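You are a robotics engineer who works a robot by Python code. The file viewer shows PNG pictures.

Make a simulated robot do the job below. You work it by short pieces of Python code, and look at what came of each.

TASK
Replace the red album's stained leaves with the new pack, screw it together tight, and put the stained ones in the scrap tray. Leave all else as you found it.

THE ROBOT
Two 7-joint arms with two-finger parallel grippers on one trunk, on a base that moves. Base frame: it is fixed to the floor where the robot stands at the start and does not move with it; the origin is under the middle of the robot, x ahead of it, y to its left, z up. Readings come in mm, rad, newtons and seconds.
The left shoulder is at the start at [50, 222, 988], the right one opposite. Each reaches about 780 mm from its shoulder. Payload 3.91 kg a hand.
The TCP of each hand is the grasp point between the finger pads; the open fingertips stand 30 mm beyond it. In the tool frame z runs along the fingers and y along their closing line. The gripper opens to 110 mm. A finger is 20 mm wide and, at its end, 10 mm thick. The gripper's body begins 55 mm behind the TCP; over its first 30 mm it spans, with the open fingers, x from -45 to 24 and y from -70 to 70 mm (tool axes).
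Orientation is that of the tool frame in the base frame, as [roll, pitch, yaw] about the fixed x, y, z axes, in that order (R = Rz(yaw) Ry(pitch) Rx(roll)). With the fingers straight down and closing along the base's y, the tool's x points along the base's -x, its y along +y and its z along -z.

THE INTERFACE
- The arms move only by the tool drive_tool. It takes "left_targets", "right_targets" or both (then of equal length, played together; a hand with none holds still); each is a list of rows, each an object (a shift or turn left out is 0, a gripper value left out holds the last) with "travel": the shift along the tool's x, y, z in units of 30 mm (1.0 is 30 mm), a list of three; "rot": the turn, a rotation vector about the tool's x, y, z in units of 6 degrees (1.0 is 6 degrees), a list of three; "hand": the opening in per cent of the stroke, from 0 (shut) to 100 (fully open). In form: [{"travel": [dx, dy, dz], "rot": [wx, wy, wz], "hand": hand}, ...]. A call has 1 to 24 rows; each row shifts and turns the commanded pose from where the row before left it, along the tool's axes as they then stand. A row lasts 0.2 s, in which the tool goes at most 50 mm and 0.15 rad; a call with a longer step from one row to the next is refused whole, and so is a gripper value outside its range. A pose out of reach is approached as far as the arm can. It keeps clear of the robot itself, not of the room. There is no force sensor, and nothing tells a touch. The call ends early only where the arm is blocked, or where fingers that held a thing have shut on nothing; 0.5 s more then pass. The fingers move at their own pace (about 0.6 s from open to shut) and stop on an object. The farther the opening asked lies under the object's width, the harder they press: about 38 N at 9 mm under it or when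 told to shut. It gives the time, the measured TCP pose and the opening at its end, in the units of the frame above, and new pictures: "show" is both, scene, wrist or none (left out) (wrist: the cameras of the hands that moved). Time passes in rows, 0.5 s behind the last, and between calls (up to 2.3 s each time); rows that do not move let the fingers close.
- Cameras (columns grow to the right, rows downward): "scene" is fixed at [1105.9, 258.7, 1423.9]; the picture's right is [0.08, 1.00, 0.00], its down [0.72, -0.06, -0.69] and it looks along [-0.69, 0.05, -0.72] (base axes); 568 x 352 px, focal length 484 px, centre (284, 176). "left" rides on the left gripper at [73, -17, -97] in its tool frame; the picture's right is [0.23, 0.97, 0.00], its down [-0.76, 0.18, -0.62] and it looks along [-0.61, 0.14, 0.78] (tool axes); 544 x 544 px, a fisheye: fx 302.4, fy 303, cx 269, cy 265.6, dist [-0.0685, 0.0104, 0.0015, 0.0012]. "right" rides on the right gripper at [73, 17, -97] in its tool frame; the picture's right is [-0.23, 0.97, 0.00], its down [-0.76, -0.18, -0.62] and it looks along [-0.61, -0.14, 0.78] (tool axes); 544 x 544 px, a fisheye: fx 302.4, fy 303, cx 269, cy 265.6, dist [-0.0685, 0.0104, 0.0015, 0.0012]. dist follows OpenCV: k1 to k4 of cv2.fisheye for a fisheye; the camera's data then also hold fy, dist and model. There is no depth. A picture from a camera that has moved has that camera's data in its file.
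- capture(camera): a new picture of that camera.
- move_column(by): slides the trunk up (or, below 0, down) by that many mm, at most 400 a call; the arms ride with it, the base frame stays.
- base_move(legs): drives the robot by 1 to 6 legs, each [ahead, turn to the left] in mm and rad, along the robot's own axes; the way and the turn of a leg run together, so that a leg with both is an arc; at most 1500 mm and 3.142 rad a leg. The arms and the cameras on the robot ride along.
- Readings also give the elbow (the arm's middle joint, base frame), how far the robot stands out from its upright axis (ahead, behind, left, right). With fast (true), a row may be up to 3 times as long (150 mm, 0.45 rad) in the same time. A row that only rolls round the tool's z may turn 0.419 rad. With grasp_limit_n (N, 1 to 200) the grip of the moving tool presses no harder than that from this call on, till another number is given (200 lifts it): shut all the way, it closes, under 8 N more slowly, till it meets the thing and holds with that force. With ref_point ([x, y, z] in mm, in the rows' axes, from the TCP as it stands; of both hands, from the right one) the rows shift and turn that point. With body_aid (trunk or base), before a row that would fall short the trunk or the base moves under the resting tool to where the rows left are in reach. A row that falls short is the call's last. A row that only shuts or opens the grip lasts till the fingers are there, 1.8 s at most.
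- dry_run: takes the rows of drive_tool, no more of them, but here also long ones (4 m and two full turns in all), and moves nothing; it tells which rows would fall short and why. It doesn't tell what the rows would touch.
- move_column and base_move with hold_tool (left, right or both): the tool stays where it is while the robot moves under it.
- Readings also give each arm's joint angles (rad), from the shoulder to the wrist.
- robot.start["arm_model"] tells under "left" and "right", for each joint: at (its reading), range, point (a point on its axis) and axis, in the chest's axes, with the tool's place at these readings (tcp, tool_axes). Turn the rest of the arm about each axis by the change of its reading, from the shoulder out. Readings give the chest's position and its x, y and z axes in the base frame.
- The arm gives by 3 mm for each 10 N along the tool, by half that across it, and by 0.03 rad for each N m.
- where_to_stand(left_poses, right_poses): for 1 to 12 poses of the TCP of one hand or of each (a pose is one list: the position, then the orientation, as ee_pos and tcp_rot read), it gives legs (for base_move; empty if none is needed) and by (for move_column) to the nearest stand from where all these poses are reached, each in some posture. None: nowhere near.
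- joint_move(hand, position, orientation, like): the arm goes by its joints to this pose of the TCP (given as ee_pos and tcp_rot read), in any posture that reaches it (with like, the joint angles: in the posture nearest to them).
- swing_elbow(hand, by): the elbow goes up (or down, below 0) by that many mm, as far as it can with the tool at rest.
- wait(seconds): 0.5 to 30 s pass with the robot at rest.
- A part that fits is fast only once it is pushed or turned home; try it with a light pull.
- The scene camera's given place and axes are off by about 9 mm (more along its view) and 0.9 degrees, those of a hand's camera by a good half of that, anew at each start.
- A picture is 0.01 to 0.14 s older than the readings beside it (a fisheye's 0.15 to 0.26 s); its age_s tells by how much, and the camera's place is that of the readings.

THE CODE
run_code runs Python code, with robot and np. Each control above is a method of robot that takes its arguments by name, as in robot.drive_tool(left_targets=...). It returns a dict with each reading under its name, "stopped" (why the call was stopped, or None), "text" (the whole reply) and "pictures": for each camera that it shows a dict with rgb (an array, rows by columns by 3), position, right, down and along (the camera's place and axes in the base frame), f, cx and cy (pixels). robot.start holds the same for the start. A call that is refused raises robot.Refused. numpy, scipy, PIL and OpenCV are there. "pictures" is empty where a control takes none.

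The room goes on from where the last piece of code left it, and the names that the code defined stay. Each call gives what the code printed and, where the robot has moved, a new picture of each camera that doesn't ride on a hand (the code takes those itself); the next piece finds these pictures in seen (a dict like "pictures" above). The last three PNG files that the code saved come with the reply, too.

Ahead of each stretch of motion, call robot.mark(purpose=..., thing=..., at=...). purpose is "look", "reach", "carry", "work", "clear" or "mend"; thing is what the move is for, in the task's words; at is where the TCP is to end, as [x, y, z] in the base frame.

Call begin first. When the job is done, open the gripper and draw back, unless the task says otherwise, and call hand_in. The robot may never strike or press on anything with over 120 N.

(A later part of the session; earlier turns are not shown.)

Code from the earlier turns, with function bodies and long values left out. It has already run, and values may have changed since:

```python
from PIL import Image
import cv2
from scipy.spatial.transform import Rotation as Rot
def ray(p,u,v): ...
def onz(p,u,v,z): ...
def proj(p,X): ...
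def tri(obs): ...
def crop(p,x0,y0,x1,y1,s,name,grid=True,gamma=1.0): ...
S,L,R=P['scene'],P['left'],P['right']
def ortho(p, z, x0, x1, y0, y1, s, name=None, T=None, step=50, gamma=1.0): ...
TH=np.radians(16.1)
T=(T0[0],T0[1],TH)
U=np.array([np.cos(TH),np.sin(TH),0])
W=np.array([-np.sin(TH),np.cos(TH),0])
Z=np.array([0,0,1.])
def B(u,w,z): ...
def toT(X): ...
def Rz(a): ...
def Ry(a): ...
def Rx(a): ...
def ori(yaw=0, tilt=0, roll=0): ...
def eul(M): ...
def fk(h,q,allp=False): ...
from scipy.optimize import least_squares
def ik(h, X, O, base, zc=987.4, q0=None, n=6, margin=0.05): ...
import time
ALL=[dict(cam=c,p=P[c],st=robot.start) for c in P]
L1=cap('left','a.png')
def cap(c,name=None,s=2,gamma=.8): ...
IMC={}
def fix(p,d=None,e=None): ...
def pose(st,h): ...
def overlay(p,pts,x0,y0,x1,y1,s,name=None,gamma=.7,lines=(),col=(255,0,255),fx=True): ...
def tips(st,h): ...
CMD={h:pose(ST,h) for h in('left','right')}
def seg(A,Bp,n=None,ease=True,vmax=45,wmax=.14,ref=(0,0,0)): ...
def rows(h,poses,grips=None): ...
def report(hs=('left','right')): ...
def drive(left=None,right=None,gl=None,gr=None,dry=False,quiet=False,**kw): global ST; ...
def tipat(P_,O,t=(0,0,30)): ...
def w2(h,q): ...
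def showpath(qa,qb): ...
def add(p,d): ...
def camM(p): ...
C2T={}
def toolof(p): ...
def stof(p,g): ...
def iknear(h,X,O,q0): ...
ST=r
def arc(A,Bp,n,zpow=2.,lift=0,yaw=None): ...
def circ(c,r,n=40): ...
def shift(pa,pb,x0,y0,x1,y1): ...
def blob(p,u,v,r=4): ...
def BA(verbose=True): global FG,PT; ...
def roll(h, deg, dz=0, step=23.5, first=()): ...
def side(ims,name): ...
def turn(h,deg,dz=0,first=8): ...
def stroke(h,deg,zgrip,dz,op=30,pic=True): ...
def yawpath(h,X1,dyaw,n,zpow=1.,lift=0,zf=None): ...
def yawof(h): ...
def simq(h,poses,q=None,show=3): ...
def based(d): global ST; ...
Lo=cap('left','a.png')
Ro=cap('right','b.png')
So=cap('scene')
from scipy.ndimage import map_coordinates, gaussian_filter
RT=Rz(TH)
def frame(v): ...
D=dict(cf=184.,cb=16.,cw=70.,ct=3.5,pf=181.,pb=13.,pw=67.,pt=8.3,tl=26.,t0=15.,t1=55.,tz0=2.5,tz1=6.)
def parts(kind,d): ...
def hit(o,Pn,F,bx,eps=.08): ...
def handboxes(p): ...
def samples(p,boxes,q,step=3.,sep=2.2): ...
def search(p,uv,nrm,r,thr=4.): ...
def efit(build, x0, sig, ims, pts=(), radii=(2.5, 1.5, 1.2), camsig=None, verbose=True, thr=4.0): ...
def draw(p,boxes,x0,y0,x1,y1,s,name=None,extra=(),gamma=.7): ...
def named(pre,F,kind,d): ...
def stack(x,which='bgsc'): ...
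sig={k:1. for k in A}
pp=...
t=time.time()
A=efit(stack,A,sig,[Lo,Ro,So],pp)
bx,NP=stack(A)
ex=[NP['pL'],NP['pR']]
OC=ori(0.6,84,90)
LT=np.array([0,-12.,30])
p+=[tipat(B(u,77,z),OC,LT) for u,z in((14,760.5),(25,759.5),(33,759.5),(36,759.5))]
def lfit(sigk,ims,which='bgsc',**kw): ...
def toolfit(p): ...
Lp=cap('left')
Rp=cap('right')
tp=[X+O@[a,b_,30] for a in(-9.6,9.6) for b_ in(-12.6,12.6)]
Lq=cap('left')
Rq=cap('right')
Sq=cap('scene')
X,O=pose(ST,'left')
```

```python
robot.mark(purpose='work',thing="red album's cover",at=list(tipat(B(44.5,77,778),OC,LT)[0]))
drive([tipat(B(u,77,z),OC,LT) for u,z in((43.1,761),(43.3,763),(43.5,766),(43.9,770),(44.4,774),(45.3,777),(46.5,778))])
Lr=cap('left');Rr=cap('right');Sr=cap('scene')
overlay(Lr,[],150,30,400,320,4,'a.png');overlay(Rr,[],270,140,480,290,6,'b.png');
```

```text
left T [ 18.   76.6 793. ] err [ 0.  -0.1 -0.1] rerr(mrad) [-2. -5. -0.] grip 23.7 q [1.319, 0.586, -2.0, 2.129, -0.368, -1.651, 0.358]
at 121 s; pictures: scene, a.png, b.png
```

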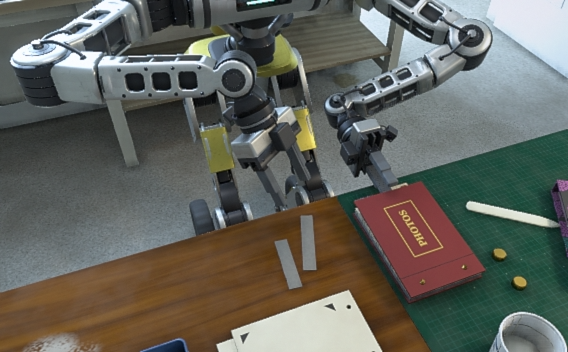

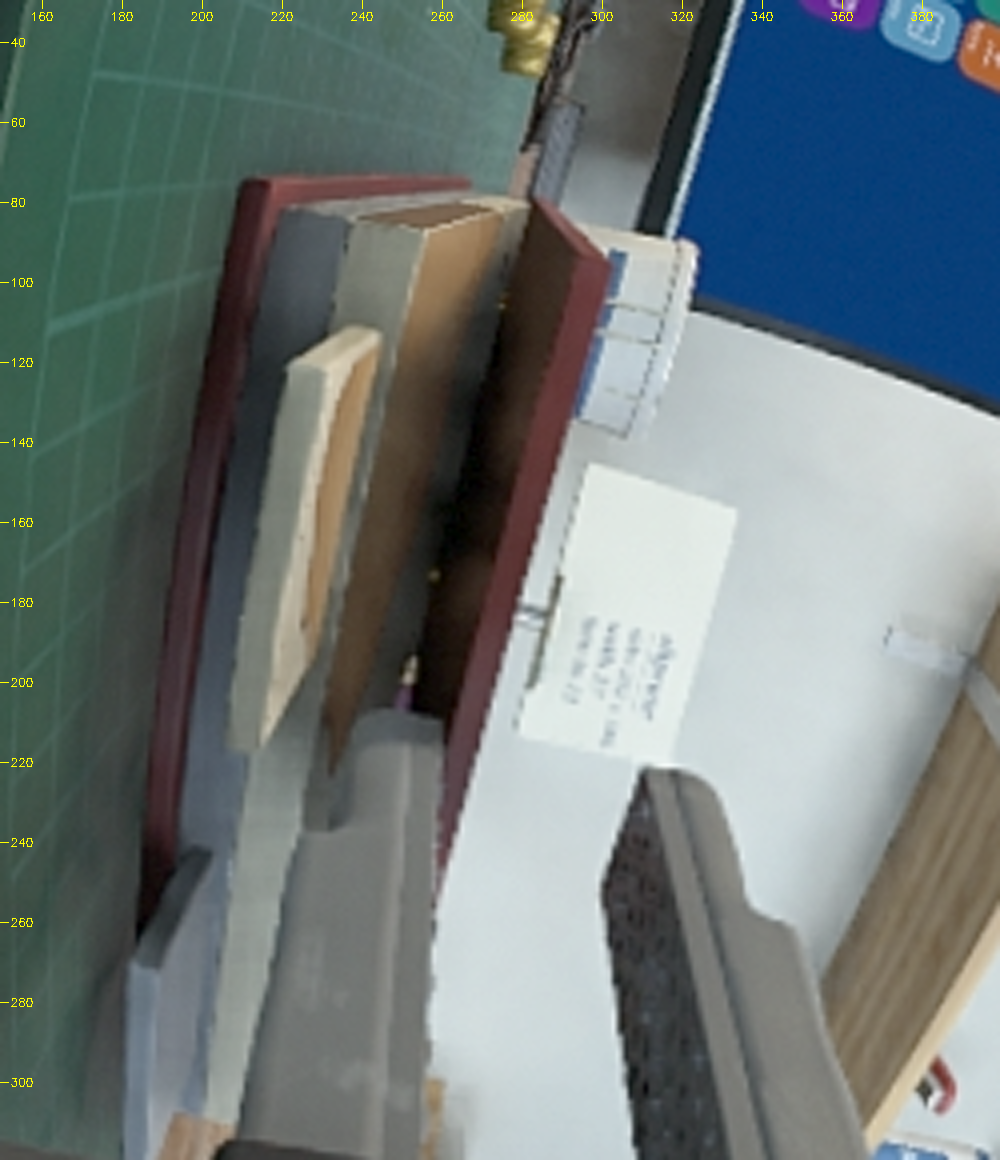

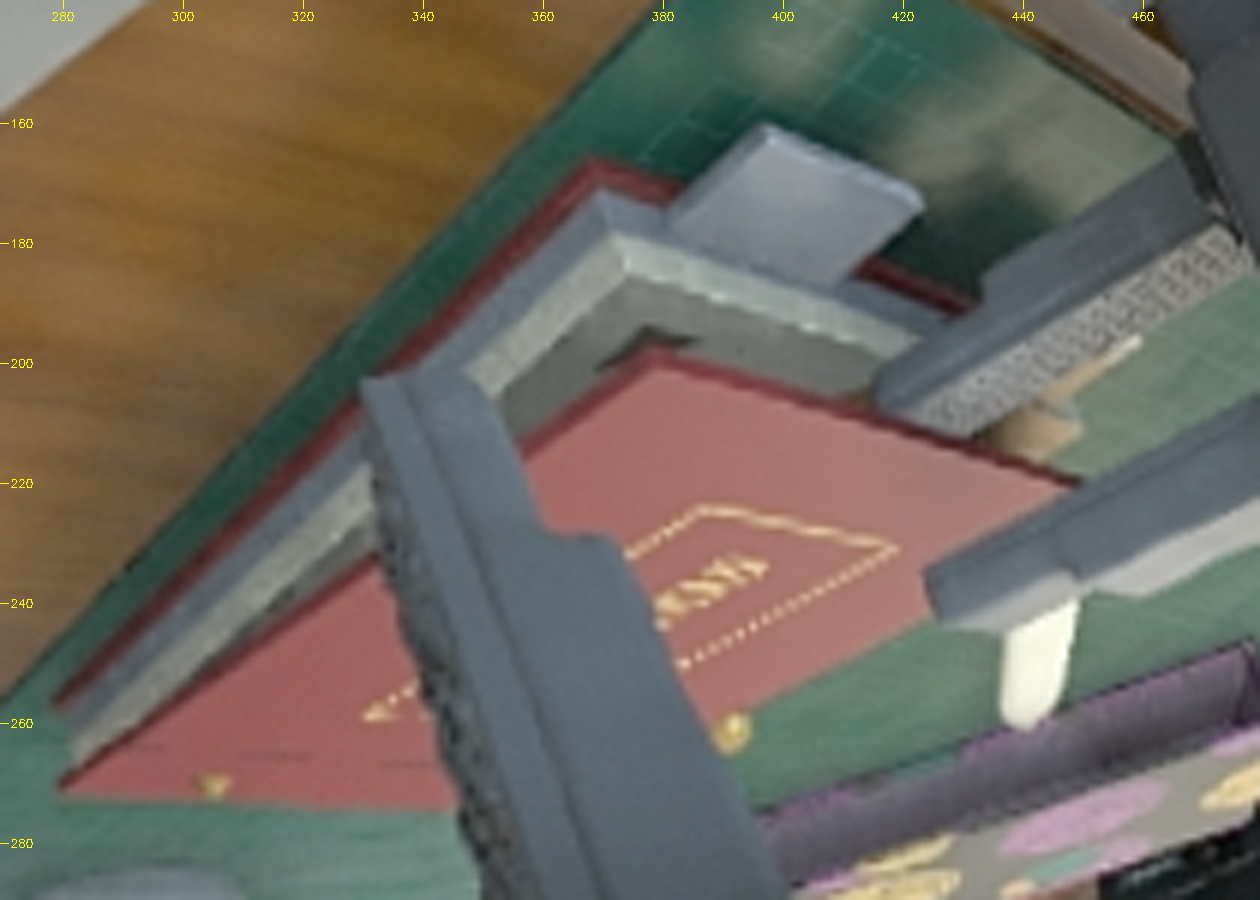

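```python
robot.mark(purpose='reach',thing="red album's cover",at=list(tipat(B(65,77,783),OC)[0]))
drive([tipat(B(u,77,z),OC) for u,z in((53,790),(59,789),(63.5,787),(65,785),(65,783.5),(65,782.8),(65,782.8))],gl=[19,13,13,13,13,13,0])
Ls=cap('left');Rs=cap('right');Ss=cap('scene')
A.update(cz=764.3,cp=-6.,cr=0.)
sg=dict(cu=3,cw_=3,cz=3,ca=2,cp=2,cr=2,bu=2,bw_=2,ba=1,gu=2,gw_=2,ga=1,su=2,sw_=2,sa=1)
A=lfit(sg,[Ls,Rs,Ss],'bgsC',radii=(4,3,2,1.5,1.2))
bx,NP=stack(A,'bgsC');ex=[NP['pL'],NP['pR']]
draw(Ls,bx,150,30,400,320,4,'a.png',ex);draw(Rs,bx,270,140,480,290,6,'b.png',ex);
```

```text
left T [ 35.8  76.4 786.5] err [ 0.6 -0.3  0.6] rerr(mrad) [-1.  0. -2.] grip 3.1 q [1.314, 0.581, -1.986, 2.061, -0.361, -1.59, 0.37]
62 left 565 med 0.21; 63 right 335 med 0.11; 64 scene 81 med 0.06; 
{'cu': (225.52, 0.39), 'cw_': (78.11, 0.36), 'cz': (763.93, 0.16), 'ca': (0.57, 0.17), 'cp': (-6.11, 0.06), 'cr': (-0.0, 0.11), 'bu': (224.64, 0.49), 'bw_': (79.9, 0.8), 'ba': (0.88, 0.27), 'gu': (226.5, 0.55), 'gw_': (78.65, 0.48), 'ga': (0.44, 0.13), 'su': (225.4, 0.52), 'sw_': (78.64, 0.47), 'sa': (0.44, 0.14)}
62 left [-0.9  0.4 -0.2] [-2.4 -0.4 -1.2]
63 right [ 0.3  0.2 -0.1] [ 0.2 -3.8  1.7]
64 scene [ 0. -0. -0.] [-0. -0.  0.]
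at 122 s; pictures: scene, a.png, b.png
```

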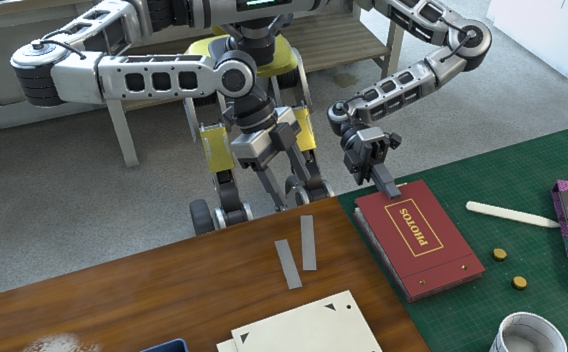

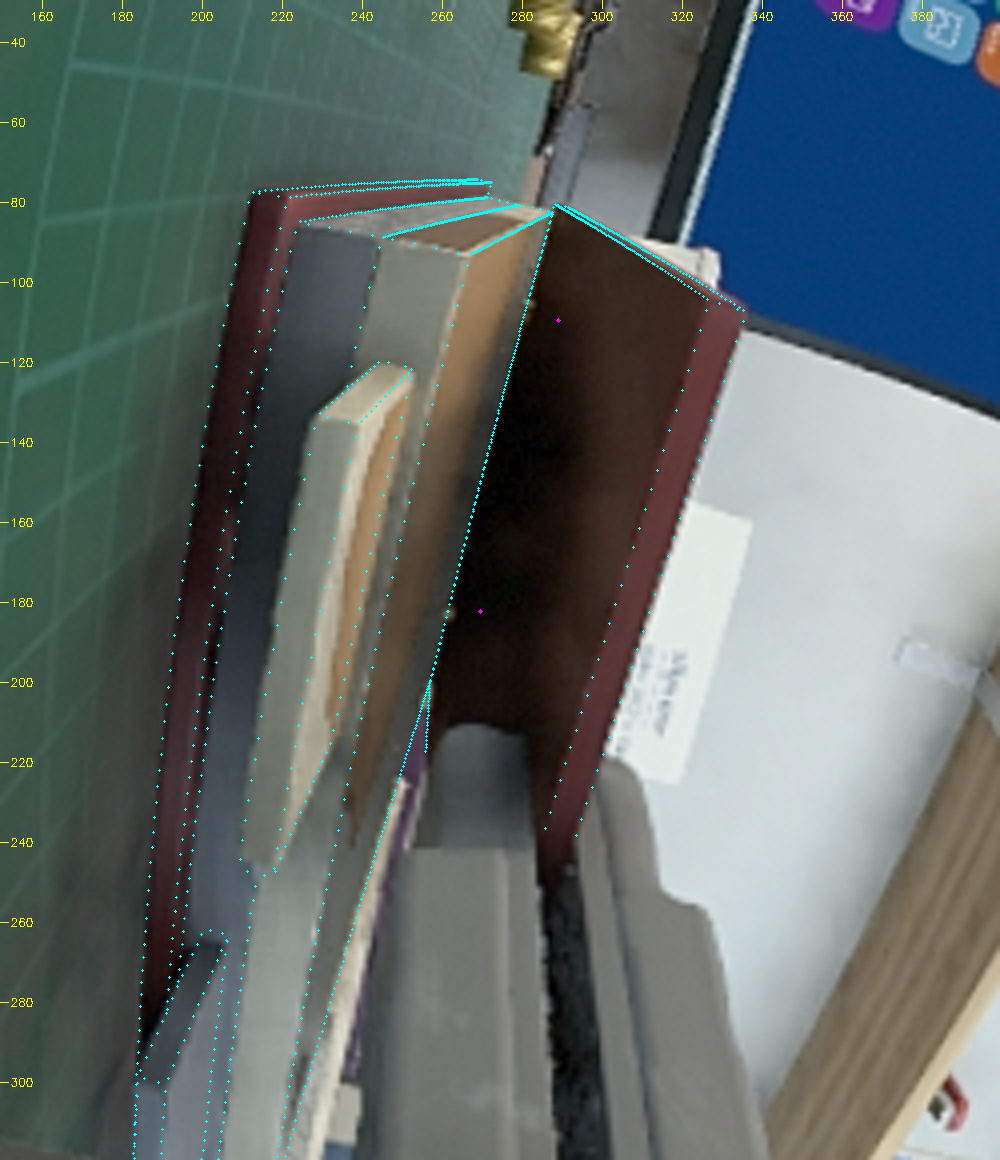

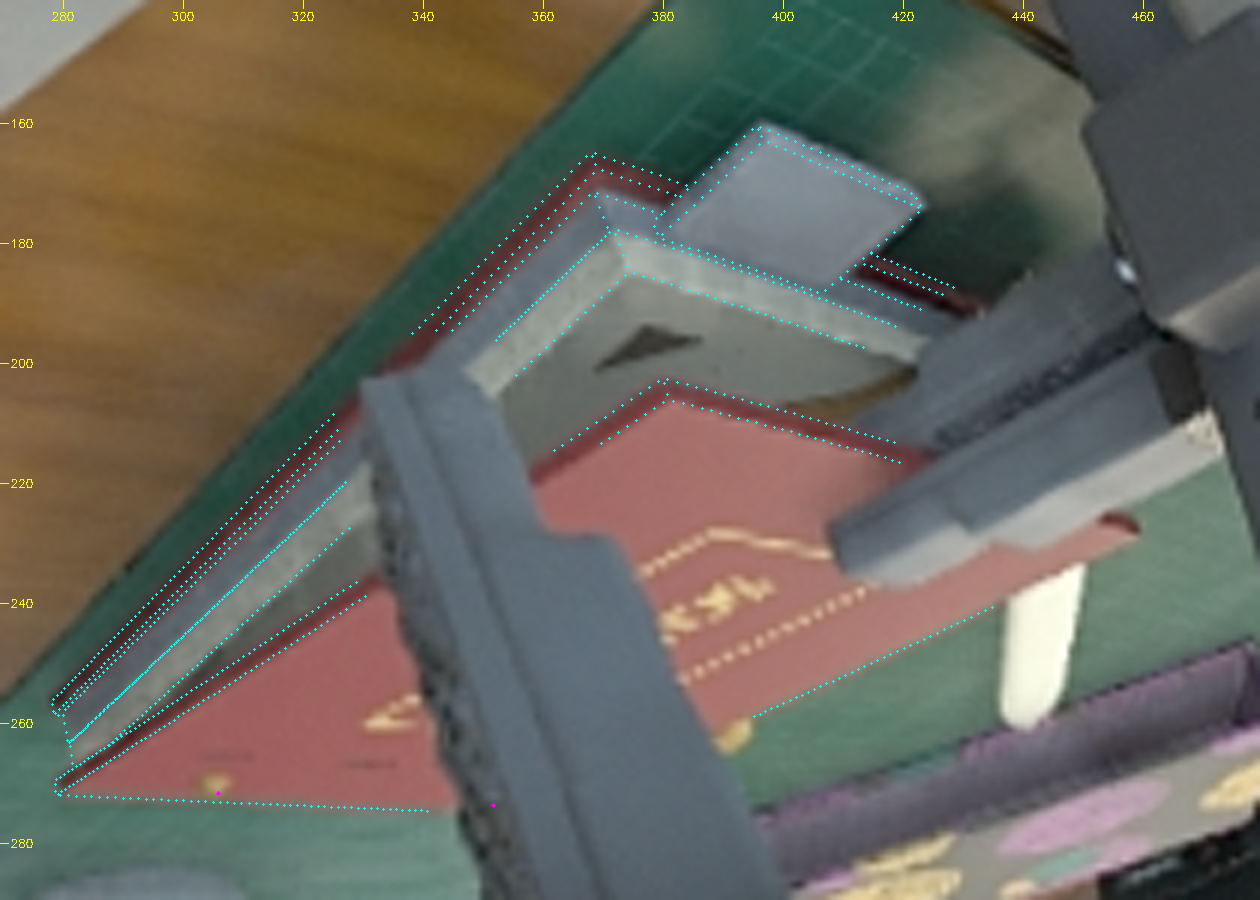

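```python
CG=CMD['left'];AG=dict(A)
Fc=frame([A['c'+k] for k in('u','w_','z','a','p','r')]);HC=CG[1].T@(Fc[0]-CG[0]);RC=CG[1].T@Fc[1];print(HC)
robot.mark(purpose='carry',thing="red album's cover",at=list(CG[0]+[0,0,12]))
drive([tipat(Fc[0]-.5*U+dz*Z,ori(.6,84+min(4,dz*.2),90),HC) for dz in(1.5,4,7,11,16,20)])
Lt=cap('left');Rt=cap('right');St=cap('scene')
A.update(cz=783.,cp=-2.3)
A=lfit(sg,[Lt,Rt,St],'bgsC',radii=(4,3,2,1.5,1.2))
bx,NP=stack(A,'bgsC');ex=[NP['pL'],NP['pR']]
draw(Lt,bx,150,30,400,320,4,'a.png',ex);draw(Rt,bx,270,140,480,310,6,'b.png',ex);
```

```text
[ -0.57195022  -1.99098741 191.61520931]
left T [ 33.   76.7 793.7] err [-0.6 -0.   1.1] rerr(mrad) [ 1. -2. -0.] grip 3.1 q [1.306, 0.576, -2.0, 2.056, -0.436, -1.623, 0.38]
65 left 474 med 0.26; 66 right 374 med 0.15; 67 scene 92 med 0.19; 
{'cu': (224.03, 0.4), 'cw_': (80.32, 0.38), 'cz': (780.85, 0.17), 'ca': (0.74, 0.17), 'cp': (-2.51, 0.06), 'cr': (0.18, 0.1), 'bu': (223.28, 0.49), 'bw_': (77.76, 0.55), 'ba': (-0.11, 0.21), 'gu': (223.44, 0.48), 'gw_': (80.0, 0.47), 'ga': (0.68, 0.15), 'su': (223.25, 0.5), 'sw_': (80.01, 0.43), 'sa': (0.64, 0.15)}
65 left [-0.8  0.1 -1. ] [ 2.8  6.9 -0.8]
66 right [-0.8  0.6 -0.8] [ 1.2 -4.1  5.1]
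67 scene [ 0. -0. -0.] [-0. -0. -0.]
at 124 s; pictures: scene, a.png, b.png
```

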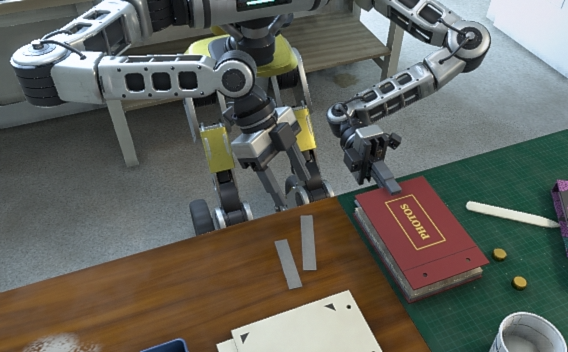

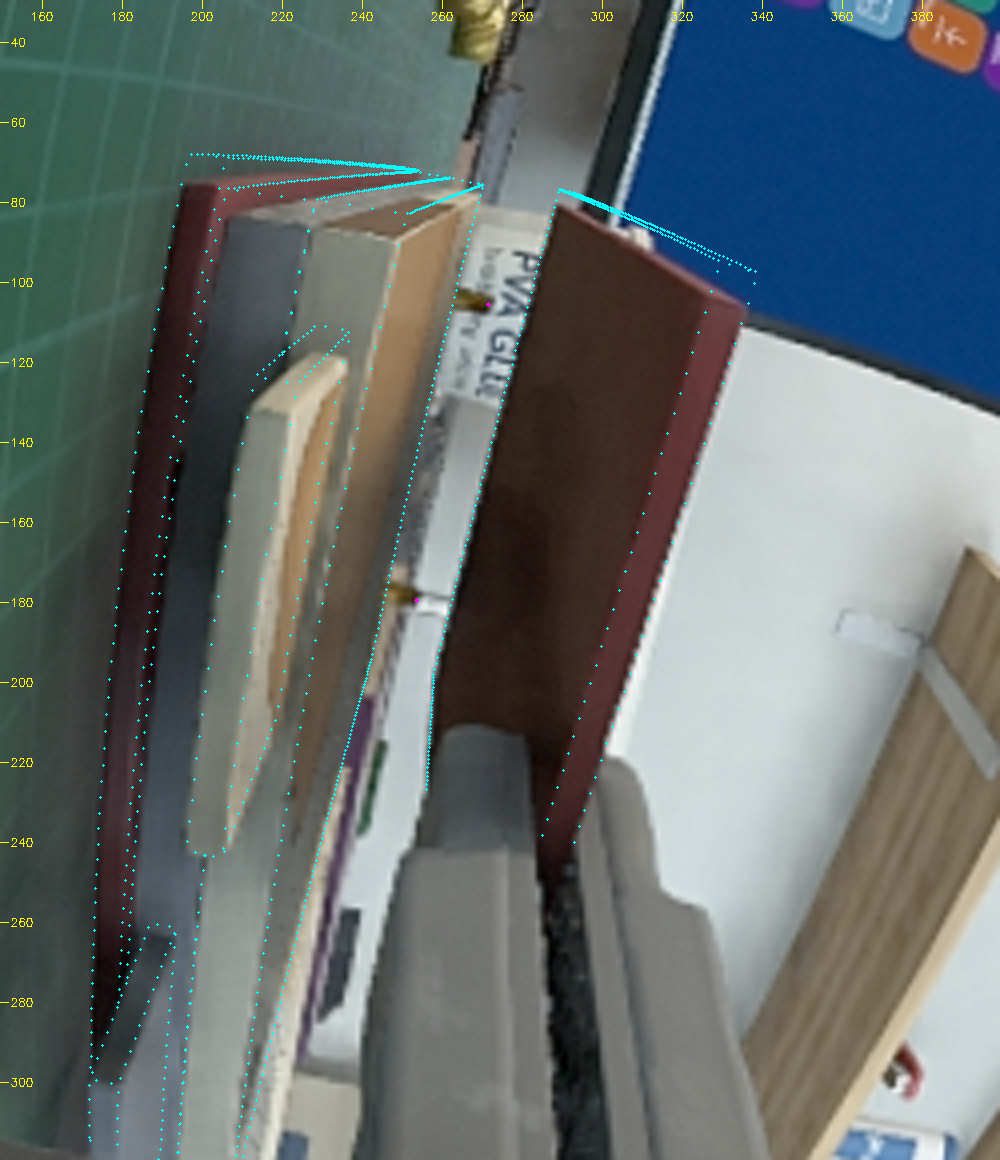

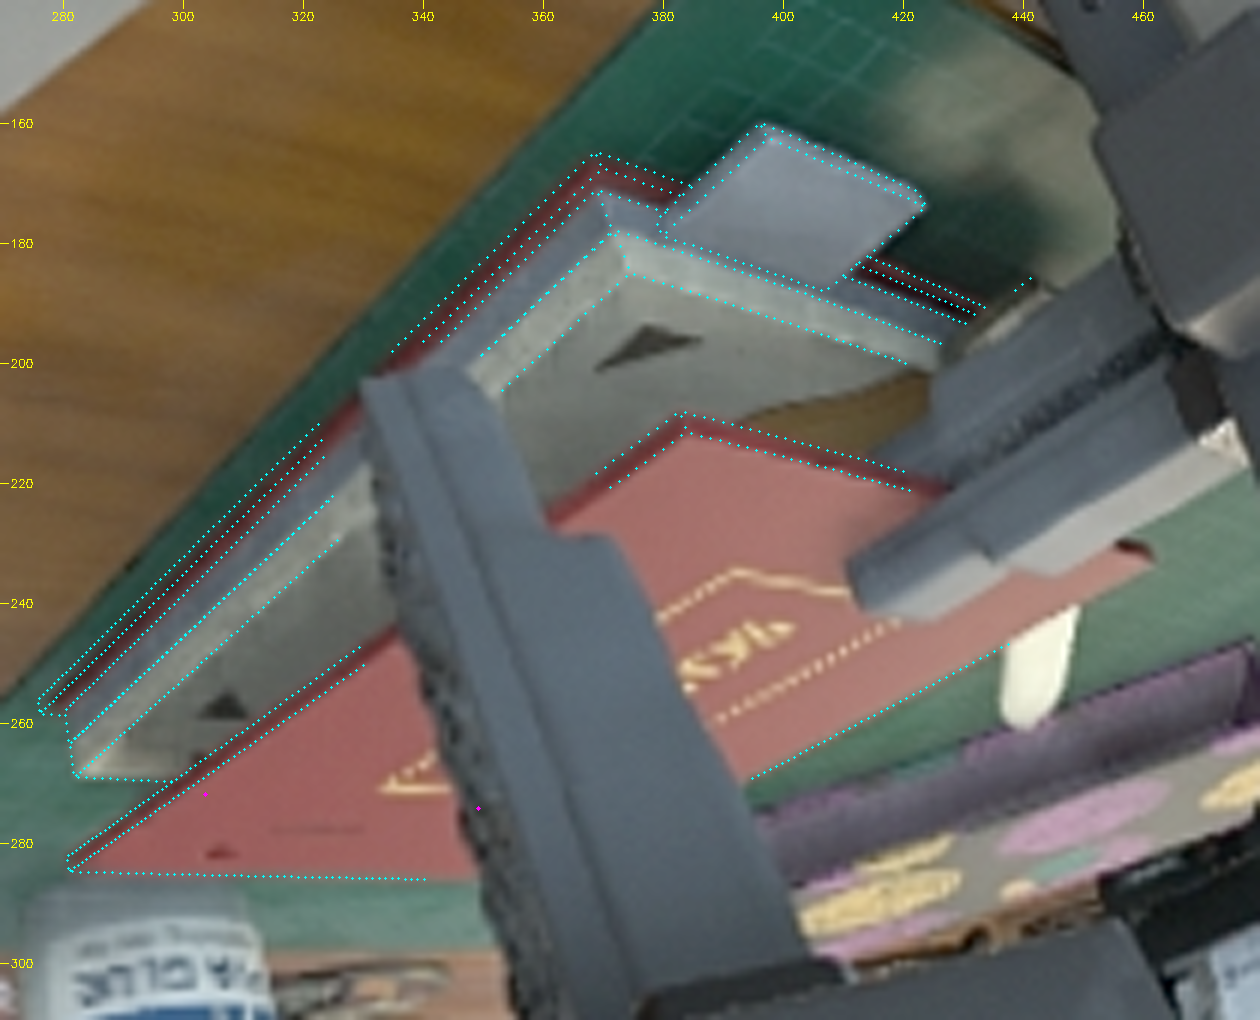

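```python
A=dict(AG)
for p in(Lt,Rt,St): IMC.pop(p['id'],None)
PL=arc(CMD['left'],(B(-60,305,860),ori(-18,90,90)),9,zpow=.5)
PR=arc(CMD['right'],(B(30-170,112,835),ori(.5)),10,zpow=2)
simq('left',PL);simq('right',PR);drive(PL,PR,dry=True)
Xp,Op=B(110,305,860),ori(-18,90,90);q=dict(Lt);q['position']=Xp+Op@C2T['left'][0];q['right'],q['down'],q['along']=(Op@C2T['left'][1]).T
print(proj(fix(q),[B(224,119,771),B(224,39,771),B(237,146,771),B(237,12,771),B(44,146,771)]).round())
print('box top',tri([(fix(L1),321,323),(fix(L),496,357)])[0])
```

```text
0 [ 1.35  0.66 -2.01  2.14 -0.44 -1.59  0.37] 0.0 elbow [-169.  362.  930.] wrist [-163.   96.  817.]
3 [ 1.47  1.11 -2.14  2.36 -0.65 -1.28  0.43] 0.0 elbow [-260.  452.  965.] wrist [-195.  200.  841.]
6 [ 1.52  1.65 -2.15  2.38 -1.03 -0.7   0.68] 0.0 elbow [-414.  493.  981.] wrist [-227.  312.  855.]
8 [ 1.53  1.85 -2.1   2.32 -1.42 -0.48  1.07] 0.0 elbow [-471.  486.  984.] wrist [-241.  364.  860.]
0 [ 1.68  0.67 -1.58  1.97 -1.79  1.22 -2.37] 0.0 elbow [-167. -421. 1018.] wrist [ -68. -149. 1028.]
3 [ 1.72  0.38 -1.58  1.91 -1.71  1.4  -1.97] 0.0 elbow [-130. -344. 1034.] wrist [ -97.  -58. 1036.]
6 [ 1.72  0.05 -1.57  1.72 -1.56  1.52 -1.63] 0.0 elbow [-115. -246. 1035.] wrist [-124.   43. 1034.]
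9 [ 1.69 -0.19 -1.56  1.52 -1.46  1.56 -1.45] 0.0 elbow [-123. -176. 1025.] wrist [-140.  112. 1025.]
every row is in reach
[[170. 259.]
 [173. 291.]
 [172. 235.]
 [176. 292.]
 [128. 414.]]
box top [551.14145201 974.06994514 772.57893351]
at 124 s; pictures: scene
```

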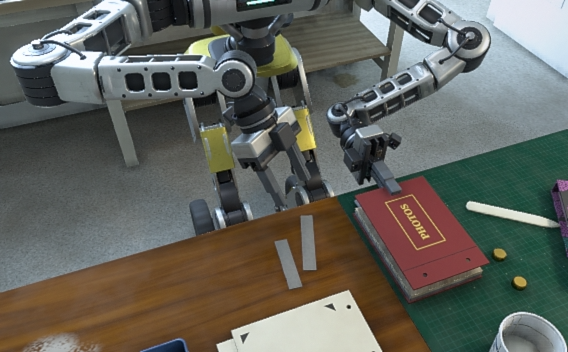

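```python
robot.mark(purpose='carry',thing="red album's cover",at=list(B(120,300,855)))
PL=arc(CMD['left'],(B(-50,300,855),ori(-18,90,90)),9,zpow=.5)
ST=robot.swing_elbow(hand='left',by=-120);report(['left']);print(toT(ST['left_elbow']))
q=simq('left',PL)
assert q[1]<1.35
drive(PL,PR,gr=58)
robot.mark(purpose='reach',thing="stained leaves",at=list(B(30,112,835)))
E0={h:pose(ST,h)[0]-CMD[h][0] for h in CMD}
based(168)
Lu=cap('left','a.png');Ru=cap('right','b.png');Su=cap('scene')
```

```text
left T [ 34.1  76.9 793.6] err [0.5 0.2 1. ] rerr(mrad) [-3. -3. -0.] grip 3.1 q [0.667, 0.614, -1.29, 2.053, -0.716, -1.323, -0.072]
[-244.2  349.   793.7]
0 [ 0.68  0.7  -1.27  2.14 -0.67 -1.3  -0.08] 0.0 elbow [-251.  371.  808.] wrist [-162.   96.  816.]
3 [ 0.64  1.13 -1.22  2.34 -0.66 -1.05  0.11] 0.0 elbow [-315.  455.  880.] wrist [-191.  198.  837.]
6 [ 0.58  1.6  -1.23  2.35 -1.02 -0.75  0.7 ] 0.0 elbow [-394.  493.  986.] wrist [-219.  308.  850.]
8 [ 0.57  1.76 -1.27  2.3  -1.35 -0.71  1.1 ] 0.0 elbow [-421.  490. 1027.] wrist [-231.  359.  855.]
Traceback (most recent call last):
  File "code46", line 5, in <module>
    assert q[1]<1.35
           ^^^^^^^^^
AssertionError
at 126 s; pictures: scene
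```

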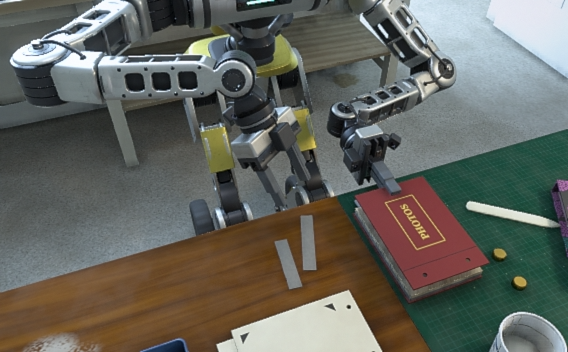

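```python
PL=arc(CMD['left'],(B(-50,290,850),ori(-17,90,90)),9,zpow=.5)
q=simq('left',PL,show=9);q=simq('left',PL[::-1][1:]+[CMD['left']],q,show=9)
assert q[1]<.8 and q[0]>0
drive(PL,PR,gr=58)
robot.mark(purpose='reach',thing="stained leaves",at=list(B(30,112,835)))
E0={h:pose(ST,h)[0]-CMD[h][0] for h in CMD}
based(168)
Lu=cap('left','a.png');Ru=cap('right','b.png');Su=cap('scene')
```

```text
0 [ 0.68  0.7  -1.27  2.13 -0.67 -1.3  -0.08] 0.0 elbow [-251.  370.  807.] wrist [-162.   95.  814.]
8 [ 0.56  1.73 -1.27  2.32 -1.28 -0.73  1.  ] 0.0 elbow [-415.  492. 1018.] wrist [-232.  346.  850.]
0 [ 0.56  1.66 -1.25  2.34 -1.15 -0.75  0.84] 0.0 elbow [-405.  493. 1002.] wrist [-227.  325.  848.]
8 [ 0.7   0.62 -1.32  2.05 -0.7  -1.34 -0.05] 0.0 elbow [-240.  351.  801.] wrist [-156.   75.  799.]
left T [-49.1 290.2 850.4] err [0.9 0.2 0.4] rerr(mrad) [ 1. -2. -1.] grip 3.1 q [0.471, 1.735, -1.187, 2.316, -1.278, -0.747, 1.005]
right T [-140.6  111.1  835. ] err [-0.6 -0.9  0. ] rerr(mrad) [4. 0. 1.] grip 57.0 q [1.674, -0.185, -1.55, 1.524, -1.471, 1.574, -1.447]
[ 76.4  265.3    0.28] [2.345e+02 3.112e+02 2.740e-01] None
left T [117.7 288.5 849.4] err [ 1.2  0.7 -0.6] rerr(mrad) [ 1. -2.  5.] grip 3.1 q [0.471, 1.735, -1.187, 2.316, -1.276, -0.747, 1.005]
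right T [ 27.6 110.4 834.9] err [ 2.1  0.  -0.1] rerr(mrad) [4. 0. 7.] grip 57.0 q [1.672, -0.185, -1.55, 1.524, -1.471, 1.574, -1.447]
at 130 s; pictures: scene, a.png, b.png
```

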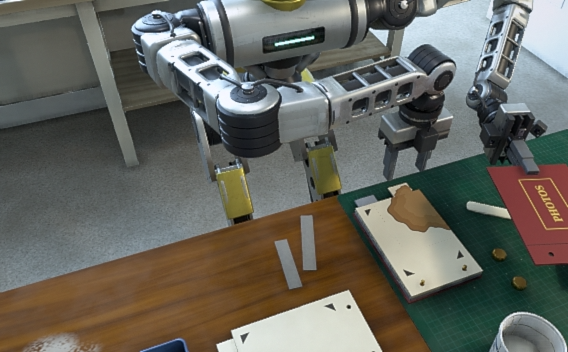

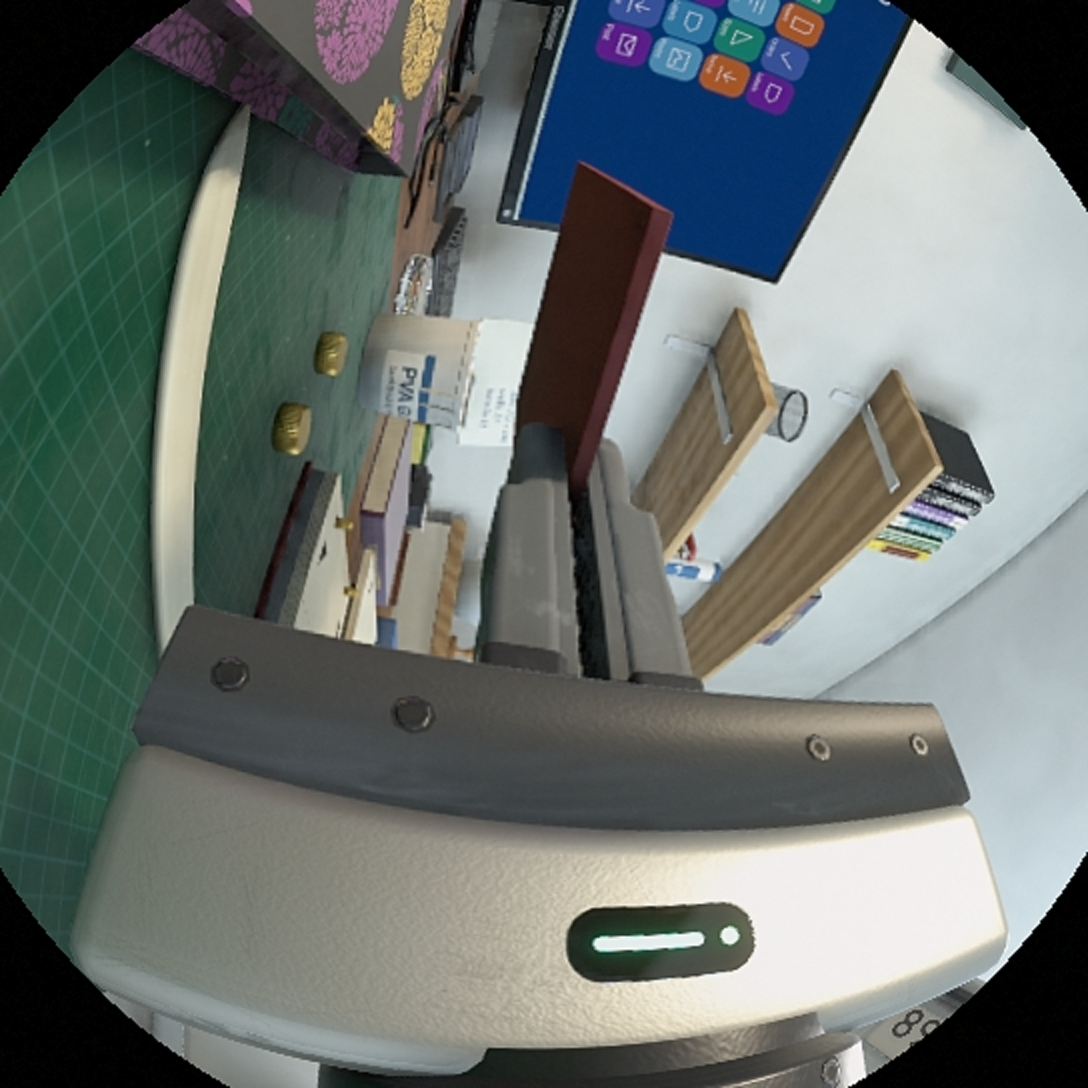

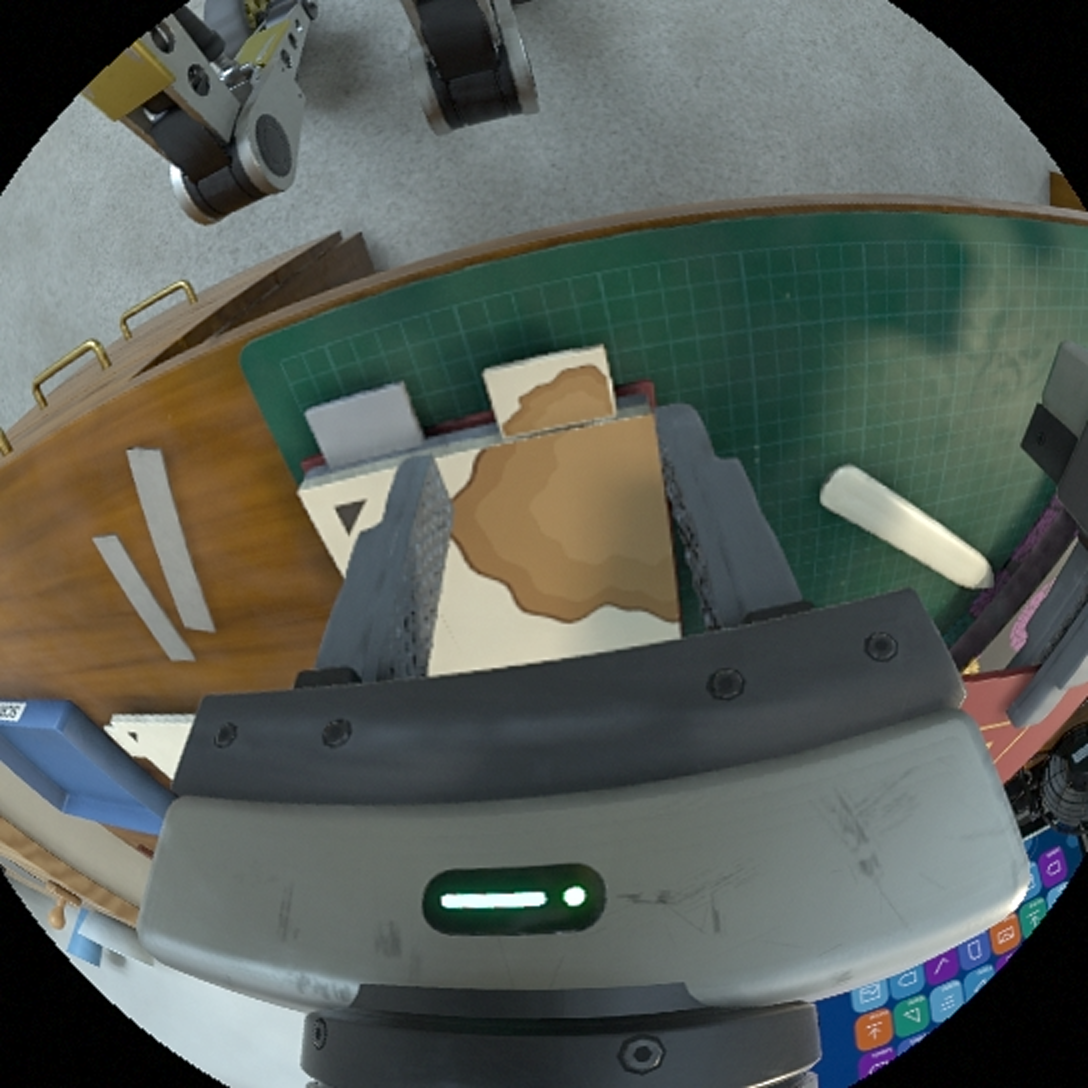

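```python
for h in CMD: CMD[h]=(CMD[h][0]+1.6*U+.5*W,Rz(.006)@CMD[h][1])
A.update(gu=225.2,su=225.2,bw_=79.,ba=.6,bu=224.4)
sg2=dict(bu=1,bw_=1,ba=.3,gu=1,gw_=1,ga=.3,su=1,sw_=1,sa=.3,pb=1,z=.5)
pp=[(Ru,'st1',241.3,186),(Ru,'st2',302.3,173.8),(Ru,'gt1',151.8,205),(Ru,'gt2',201.3,191.5),(Ru,'sFR',149,245.5),(Lu,'pL',177,262.5),(Lu,'pR',179.3,296)]
A=lfit(sg2,[Lu,Ru,Su],'bgs',pts=pp,radii=(1.5,1.2,1.2))
bx,NP=stack(A,'bgs');ex=[NP['pL'],NP['pR']]
side([draw(Lu,bx,120,220,200,320,7,None,ex),draw(Su,bx,395,235,495,310,7,None,ex)],'a.png');draw(Ru,bx,130,150,360,340,5,'b.png',ex)
print('tool by vision',toT(toolfit(Ru)[0]),'cmd',toT(CMD['right'][0]))
```

```text
68 left 158 med 0.19; 69 right 81 med 0.27; 70 scene 113 med 0.07; st1 [-0.3  0.1] st2 [-0.2 -0.5] gt1 [0.1 0.5] gt2 [-0.3 -0.2] sFR [-0.7 -0. ] pL [-1.6 -0.5] pR [-1.   0.1] 
{'bu': (225.09, 0.74), 'bw_': (78.78, 0.55), 'ba': (0.58, 0.22), 'gu': (225.1, 0.39), 'gw_': (78.49, 0.47), 'ga': (0.31, 0.15), 'su': (225.38, 0.36), 'sw_': (78.77, 0.31), 'sa': (0.41, 0.12), 'pb': (12.38, 0.8), 'z': (741.93, 0.36)}
68 left [-0.1 -0.2 -0.1] [ 0.1  1.3 -0.6]
69 right [0.7 0.2 1.7] [-1.5 -2.6  2.4]
70 scene [-0.  0.  0.] [0. 0. 0.]
tool by vision [ 27.8 111.3 836. ] cmd [ 27.1 110.9 835. ]
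at 130 s; pictures: a.png, b.png
```

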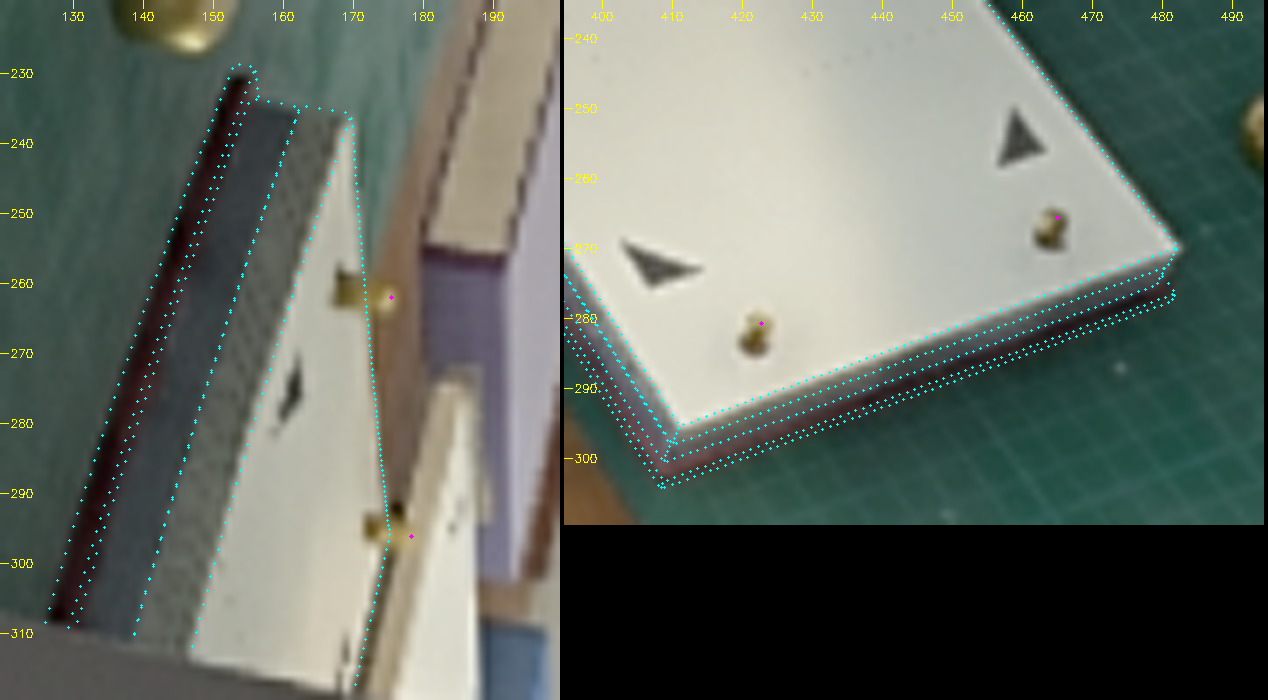

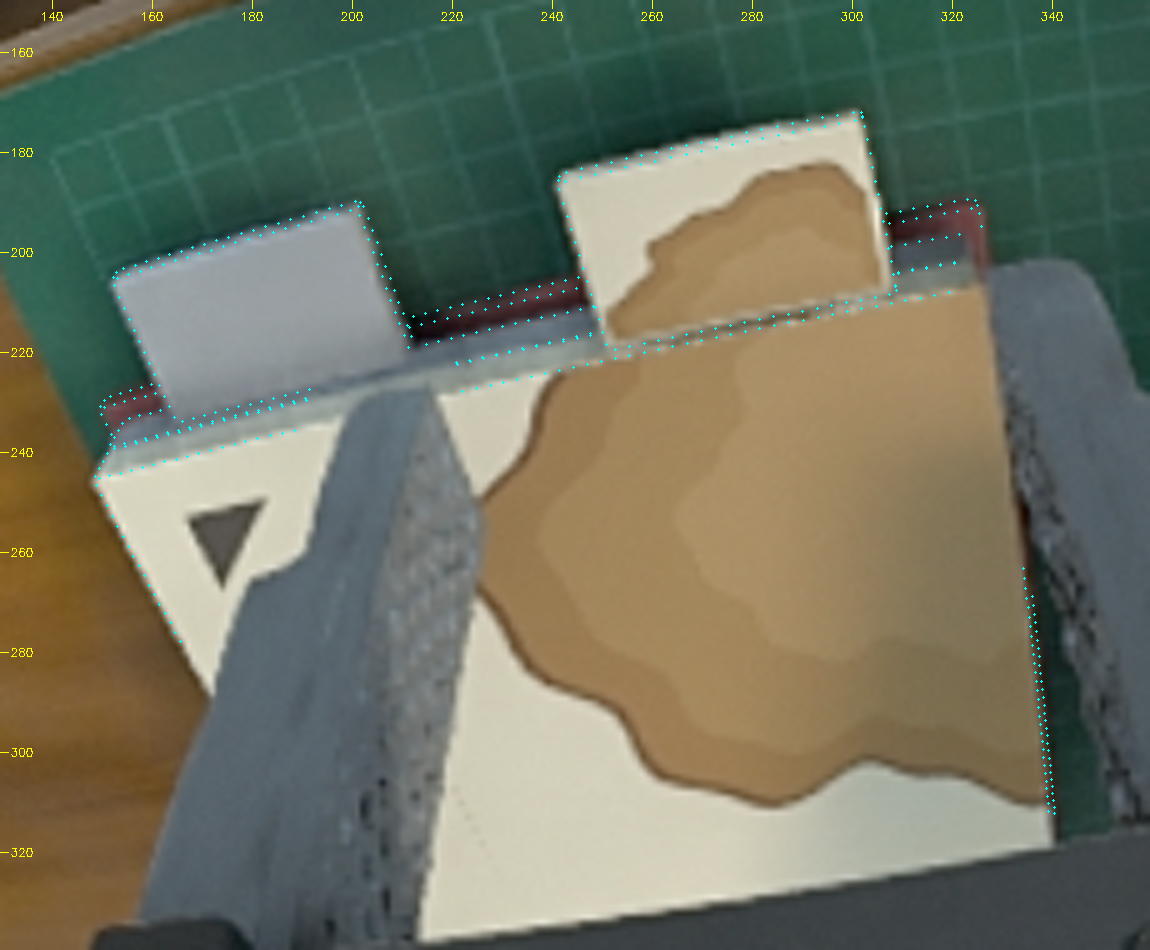

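```python
XG=B(30.7,112.3,778.3);OG=ori(.4)
robot.mark(purpose='reach',thing="stained leaves",at=list(XG))
p=[(B(30.2,112.1,815),OG),(B(30.7,112.3,795),OG),(B(30.7,112.3,783),OG),(XG,OG),(XG,OG),(XG,OG)]
drive(right=p,gr=[54,50,50,50,50,0])
Rv=cap('right')
HP=OG.T@(B(225.3,78.8,753.5)-XG)
robot.mark(purpose='carry',thing="stained leaves",at=list(XG+[0,0,20]))
drive(right=[tipat(B(225.2,78.8,753.5+dz),ori(.4,min(1.5,dz*.2)),HP) for dz in(2,5,9,14,20,25)])
Lw=cap('left');Rw=cap('right');Sw=cap('scene')
side([overlay(Lw,[],120,220,220,320,6),overlay(Sw,[],395,225,495,310,6)],'a.png');side([overlay(p,[],180,170,360,340,3) for p in(Rv,Rw)],'b.png')
```

```text
right T [ 31.6 113.1 778.4] err [0.9 0.8 0.1] rerr(mrad) [4. 0. 3.] grip 39.3 q [1.58, -0.194, -1.655, 1.51, -1.559, 1.484, -1.454]
right T [ 29.1 112.6 798.6] err [-1.   0.3  0.4] rerr(mrad) [3. 3. 3.] grip 39.3 q [1.621, -0.194, -1.623, 1.532, -1.543, 1.511, -1.431]
at 134 s; pictures: scene, a.png, b.png
```

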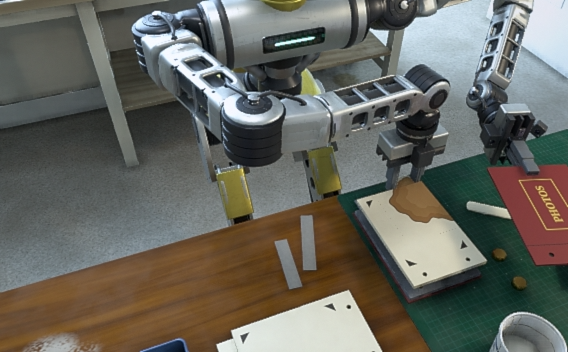

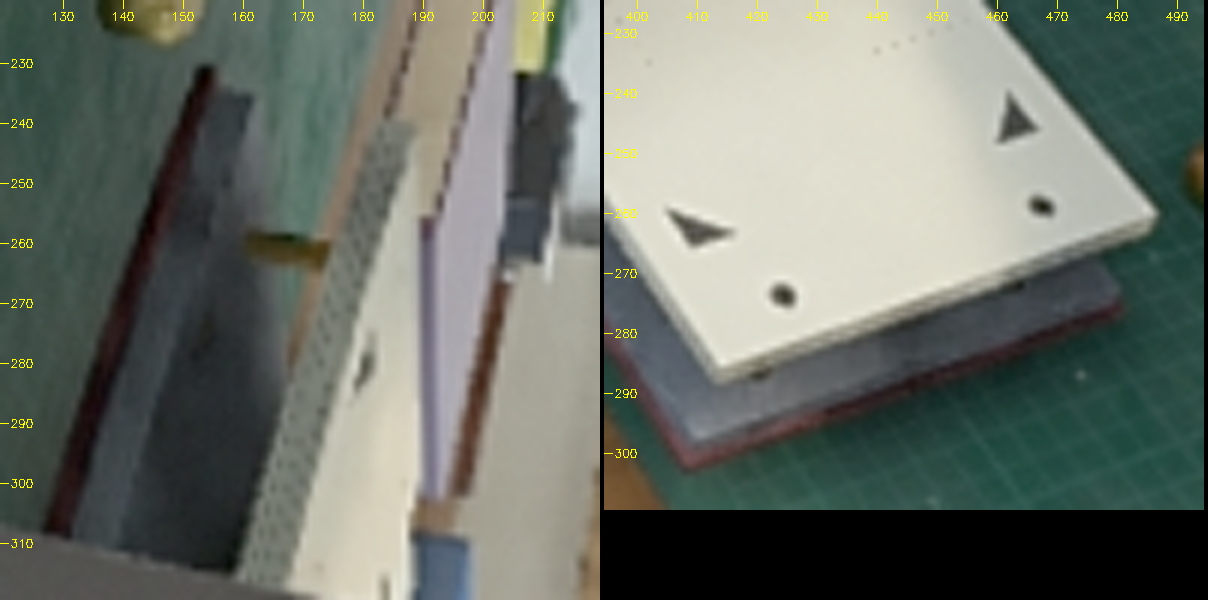

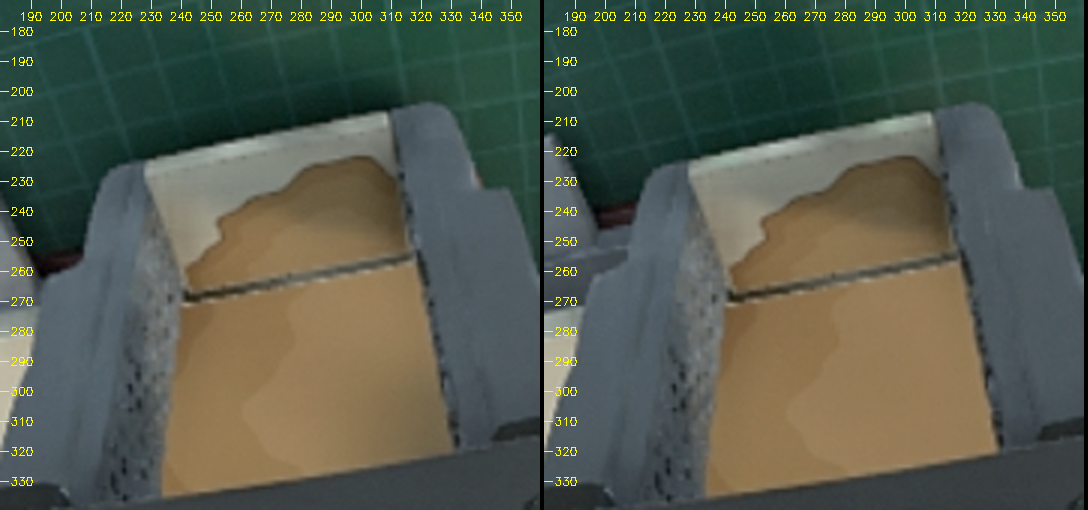

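```python
A1=dict(A);A.update(sz=776.,sp=1.,sr=0.)
IMC[Lw['id']]=IMC[Lu['id']].copy()
As=lfit(dict(su=2,sw_=2,sz=3,sa=1,sp=1,sr=1),[Lw,Rw,Sw],'bgS',pts=[(Sw,'shL',467.4,258.7),(Sw,'shR',424.2,273.6),(Lw,'sBL',189,240.5)],radii=(1.5,1.2,1.2),camsig={Lw['id']:.05})
PW=CMD['right']
XT=B(306,-377,815)
p=yawpath('right',XT,-90.4,17,zpow=.5,lift=28)
p=[(X,O) for X,O in p]
simq('right',p,show=4);r=drive(right=p,dry=True)
print(max(np.linalg.norm(a['travel'])*30 for a in rows('right',p)))
assert 'every row' in r['text']
robot.mark(purpose='carry',thing="stained leaves to the scrap tray",at=list(B(306,-377,775)))
drive(right=p)
Rx_=cap('right','a.png');Lx=cap('left');Sx=cap('scene')
```

```text
72 left 160 med 0.43; 73 right 88 med 0.25; 74 scene 221 med 0.17; shL [0.2 0.8] shR [0.5 0.6] sBL [0.2 0.9] 
{'su': (222.95, 0.15), 'sw_': (80.59, 0.24), 'sz': (775.78, 0.14), 'sa': (0.12, 0.13), 'sp': (1.18, 0.11), 'sr': (-0.01, 0.12)}
72 left [-0.1 -0.2 -0.1] [ 0.1  1.3 -0.6]
73 right [-0.1 -1.8 -0.4] [-1.   0.5 -2.1]
74 scene [ 0.  0. -0.] [ 0. -0. -0.]
0 [ 1.64 -0.19 -1.6   1.53 -1.53  1.53 -1.38] 0.0 elbow [  47. -177. 1009.] wrist [ 26. 111. 998.]
4 [ 1.68  0.12 -1.58  1.68 -1.49  1.57 -1.15] 0.0 elbow [  55. -268. 1022.] wrist [  79.   20. 1021.]
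8 [ 1.69  0.56 -1.61  1.62 -1.49  1.6  -1.25] 0.0 elbow [  20. -393. 1020.] wrist [ 178. -152. 1028.]
12 [ 1.67  0.67 -1.64  1.13 -1.52  1.61 -1.46] 0.0 elbow [   3. -421. 1014.] wrist [ 270. -312. 1024.]
16 [ 1.63  0.57 -1.65  0.74 -1.53  1.58 -1.41] 0.0 elbow [  18. -398. 1003.] wrist [ 306. -372. 1005.]
every row is in reach
52.60188468055651
Traceback (most recent call last):
  File "code50", line 12, in <module>
    drive(right=p)
    ~~~~~^^^^^^^^^
  File "code12", line 38, in drive
    r=robot.drive_tool(**{k:v[i:i+24] for k,v in a.items()},**kw);ST=r
Refused: row 8 steps farther than a row can; nothing moved
at 134 s; pictures: scene
```

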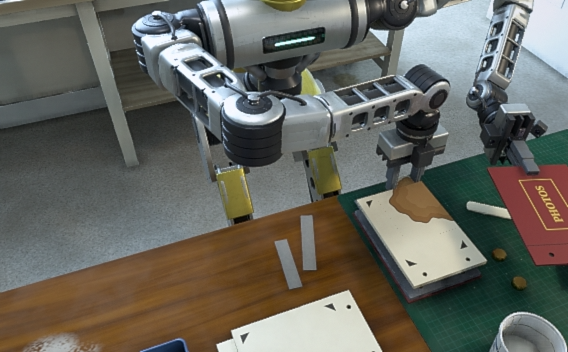

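```python
p=yawpath('right',XT,-90.4,19,zpow=.5,lift=28)
drive(right=p)
Rx_=cap('right','a.png');Lx=cap('left');Sx=cap('scene')
ortho(fix(Rx_),772,150,430,-640,-250,3,'b.png',T=T,step=20)
bx,NP=stack(As,'bgS');ex=[NP[k] for k in('pL','pR','shL','shR')]
side([draw(Lw,bx,140,220,210,320,6,None,ex),draw(Sw,bx,345,180,495,310,5,None,ex)],'c.png')
```

```text
right T [ 306.7 -377.6  813.7] err [ 0.7 -0.6 -1.3] rerr(mrad) [ 2. -4.  5.] grip 39.3 q [1.607, 0.581, -1.606, 0.749, -1.566, 1.583, -1.414]
at 139 s; pictures: scene, a.png, b.png, c.png
```

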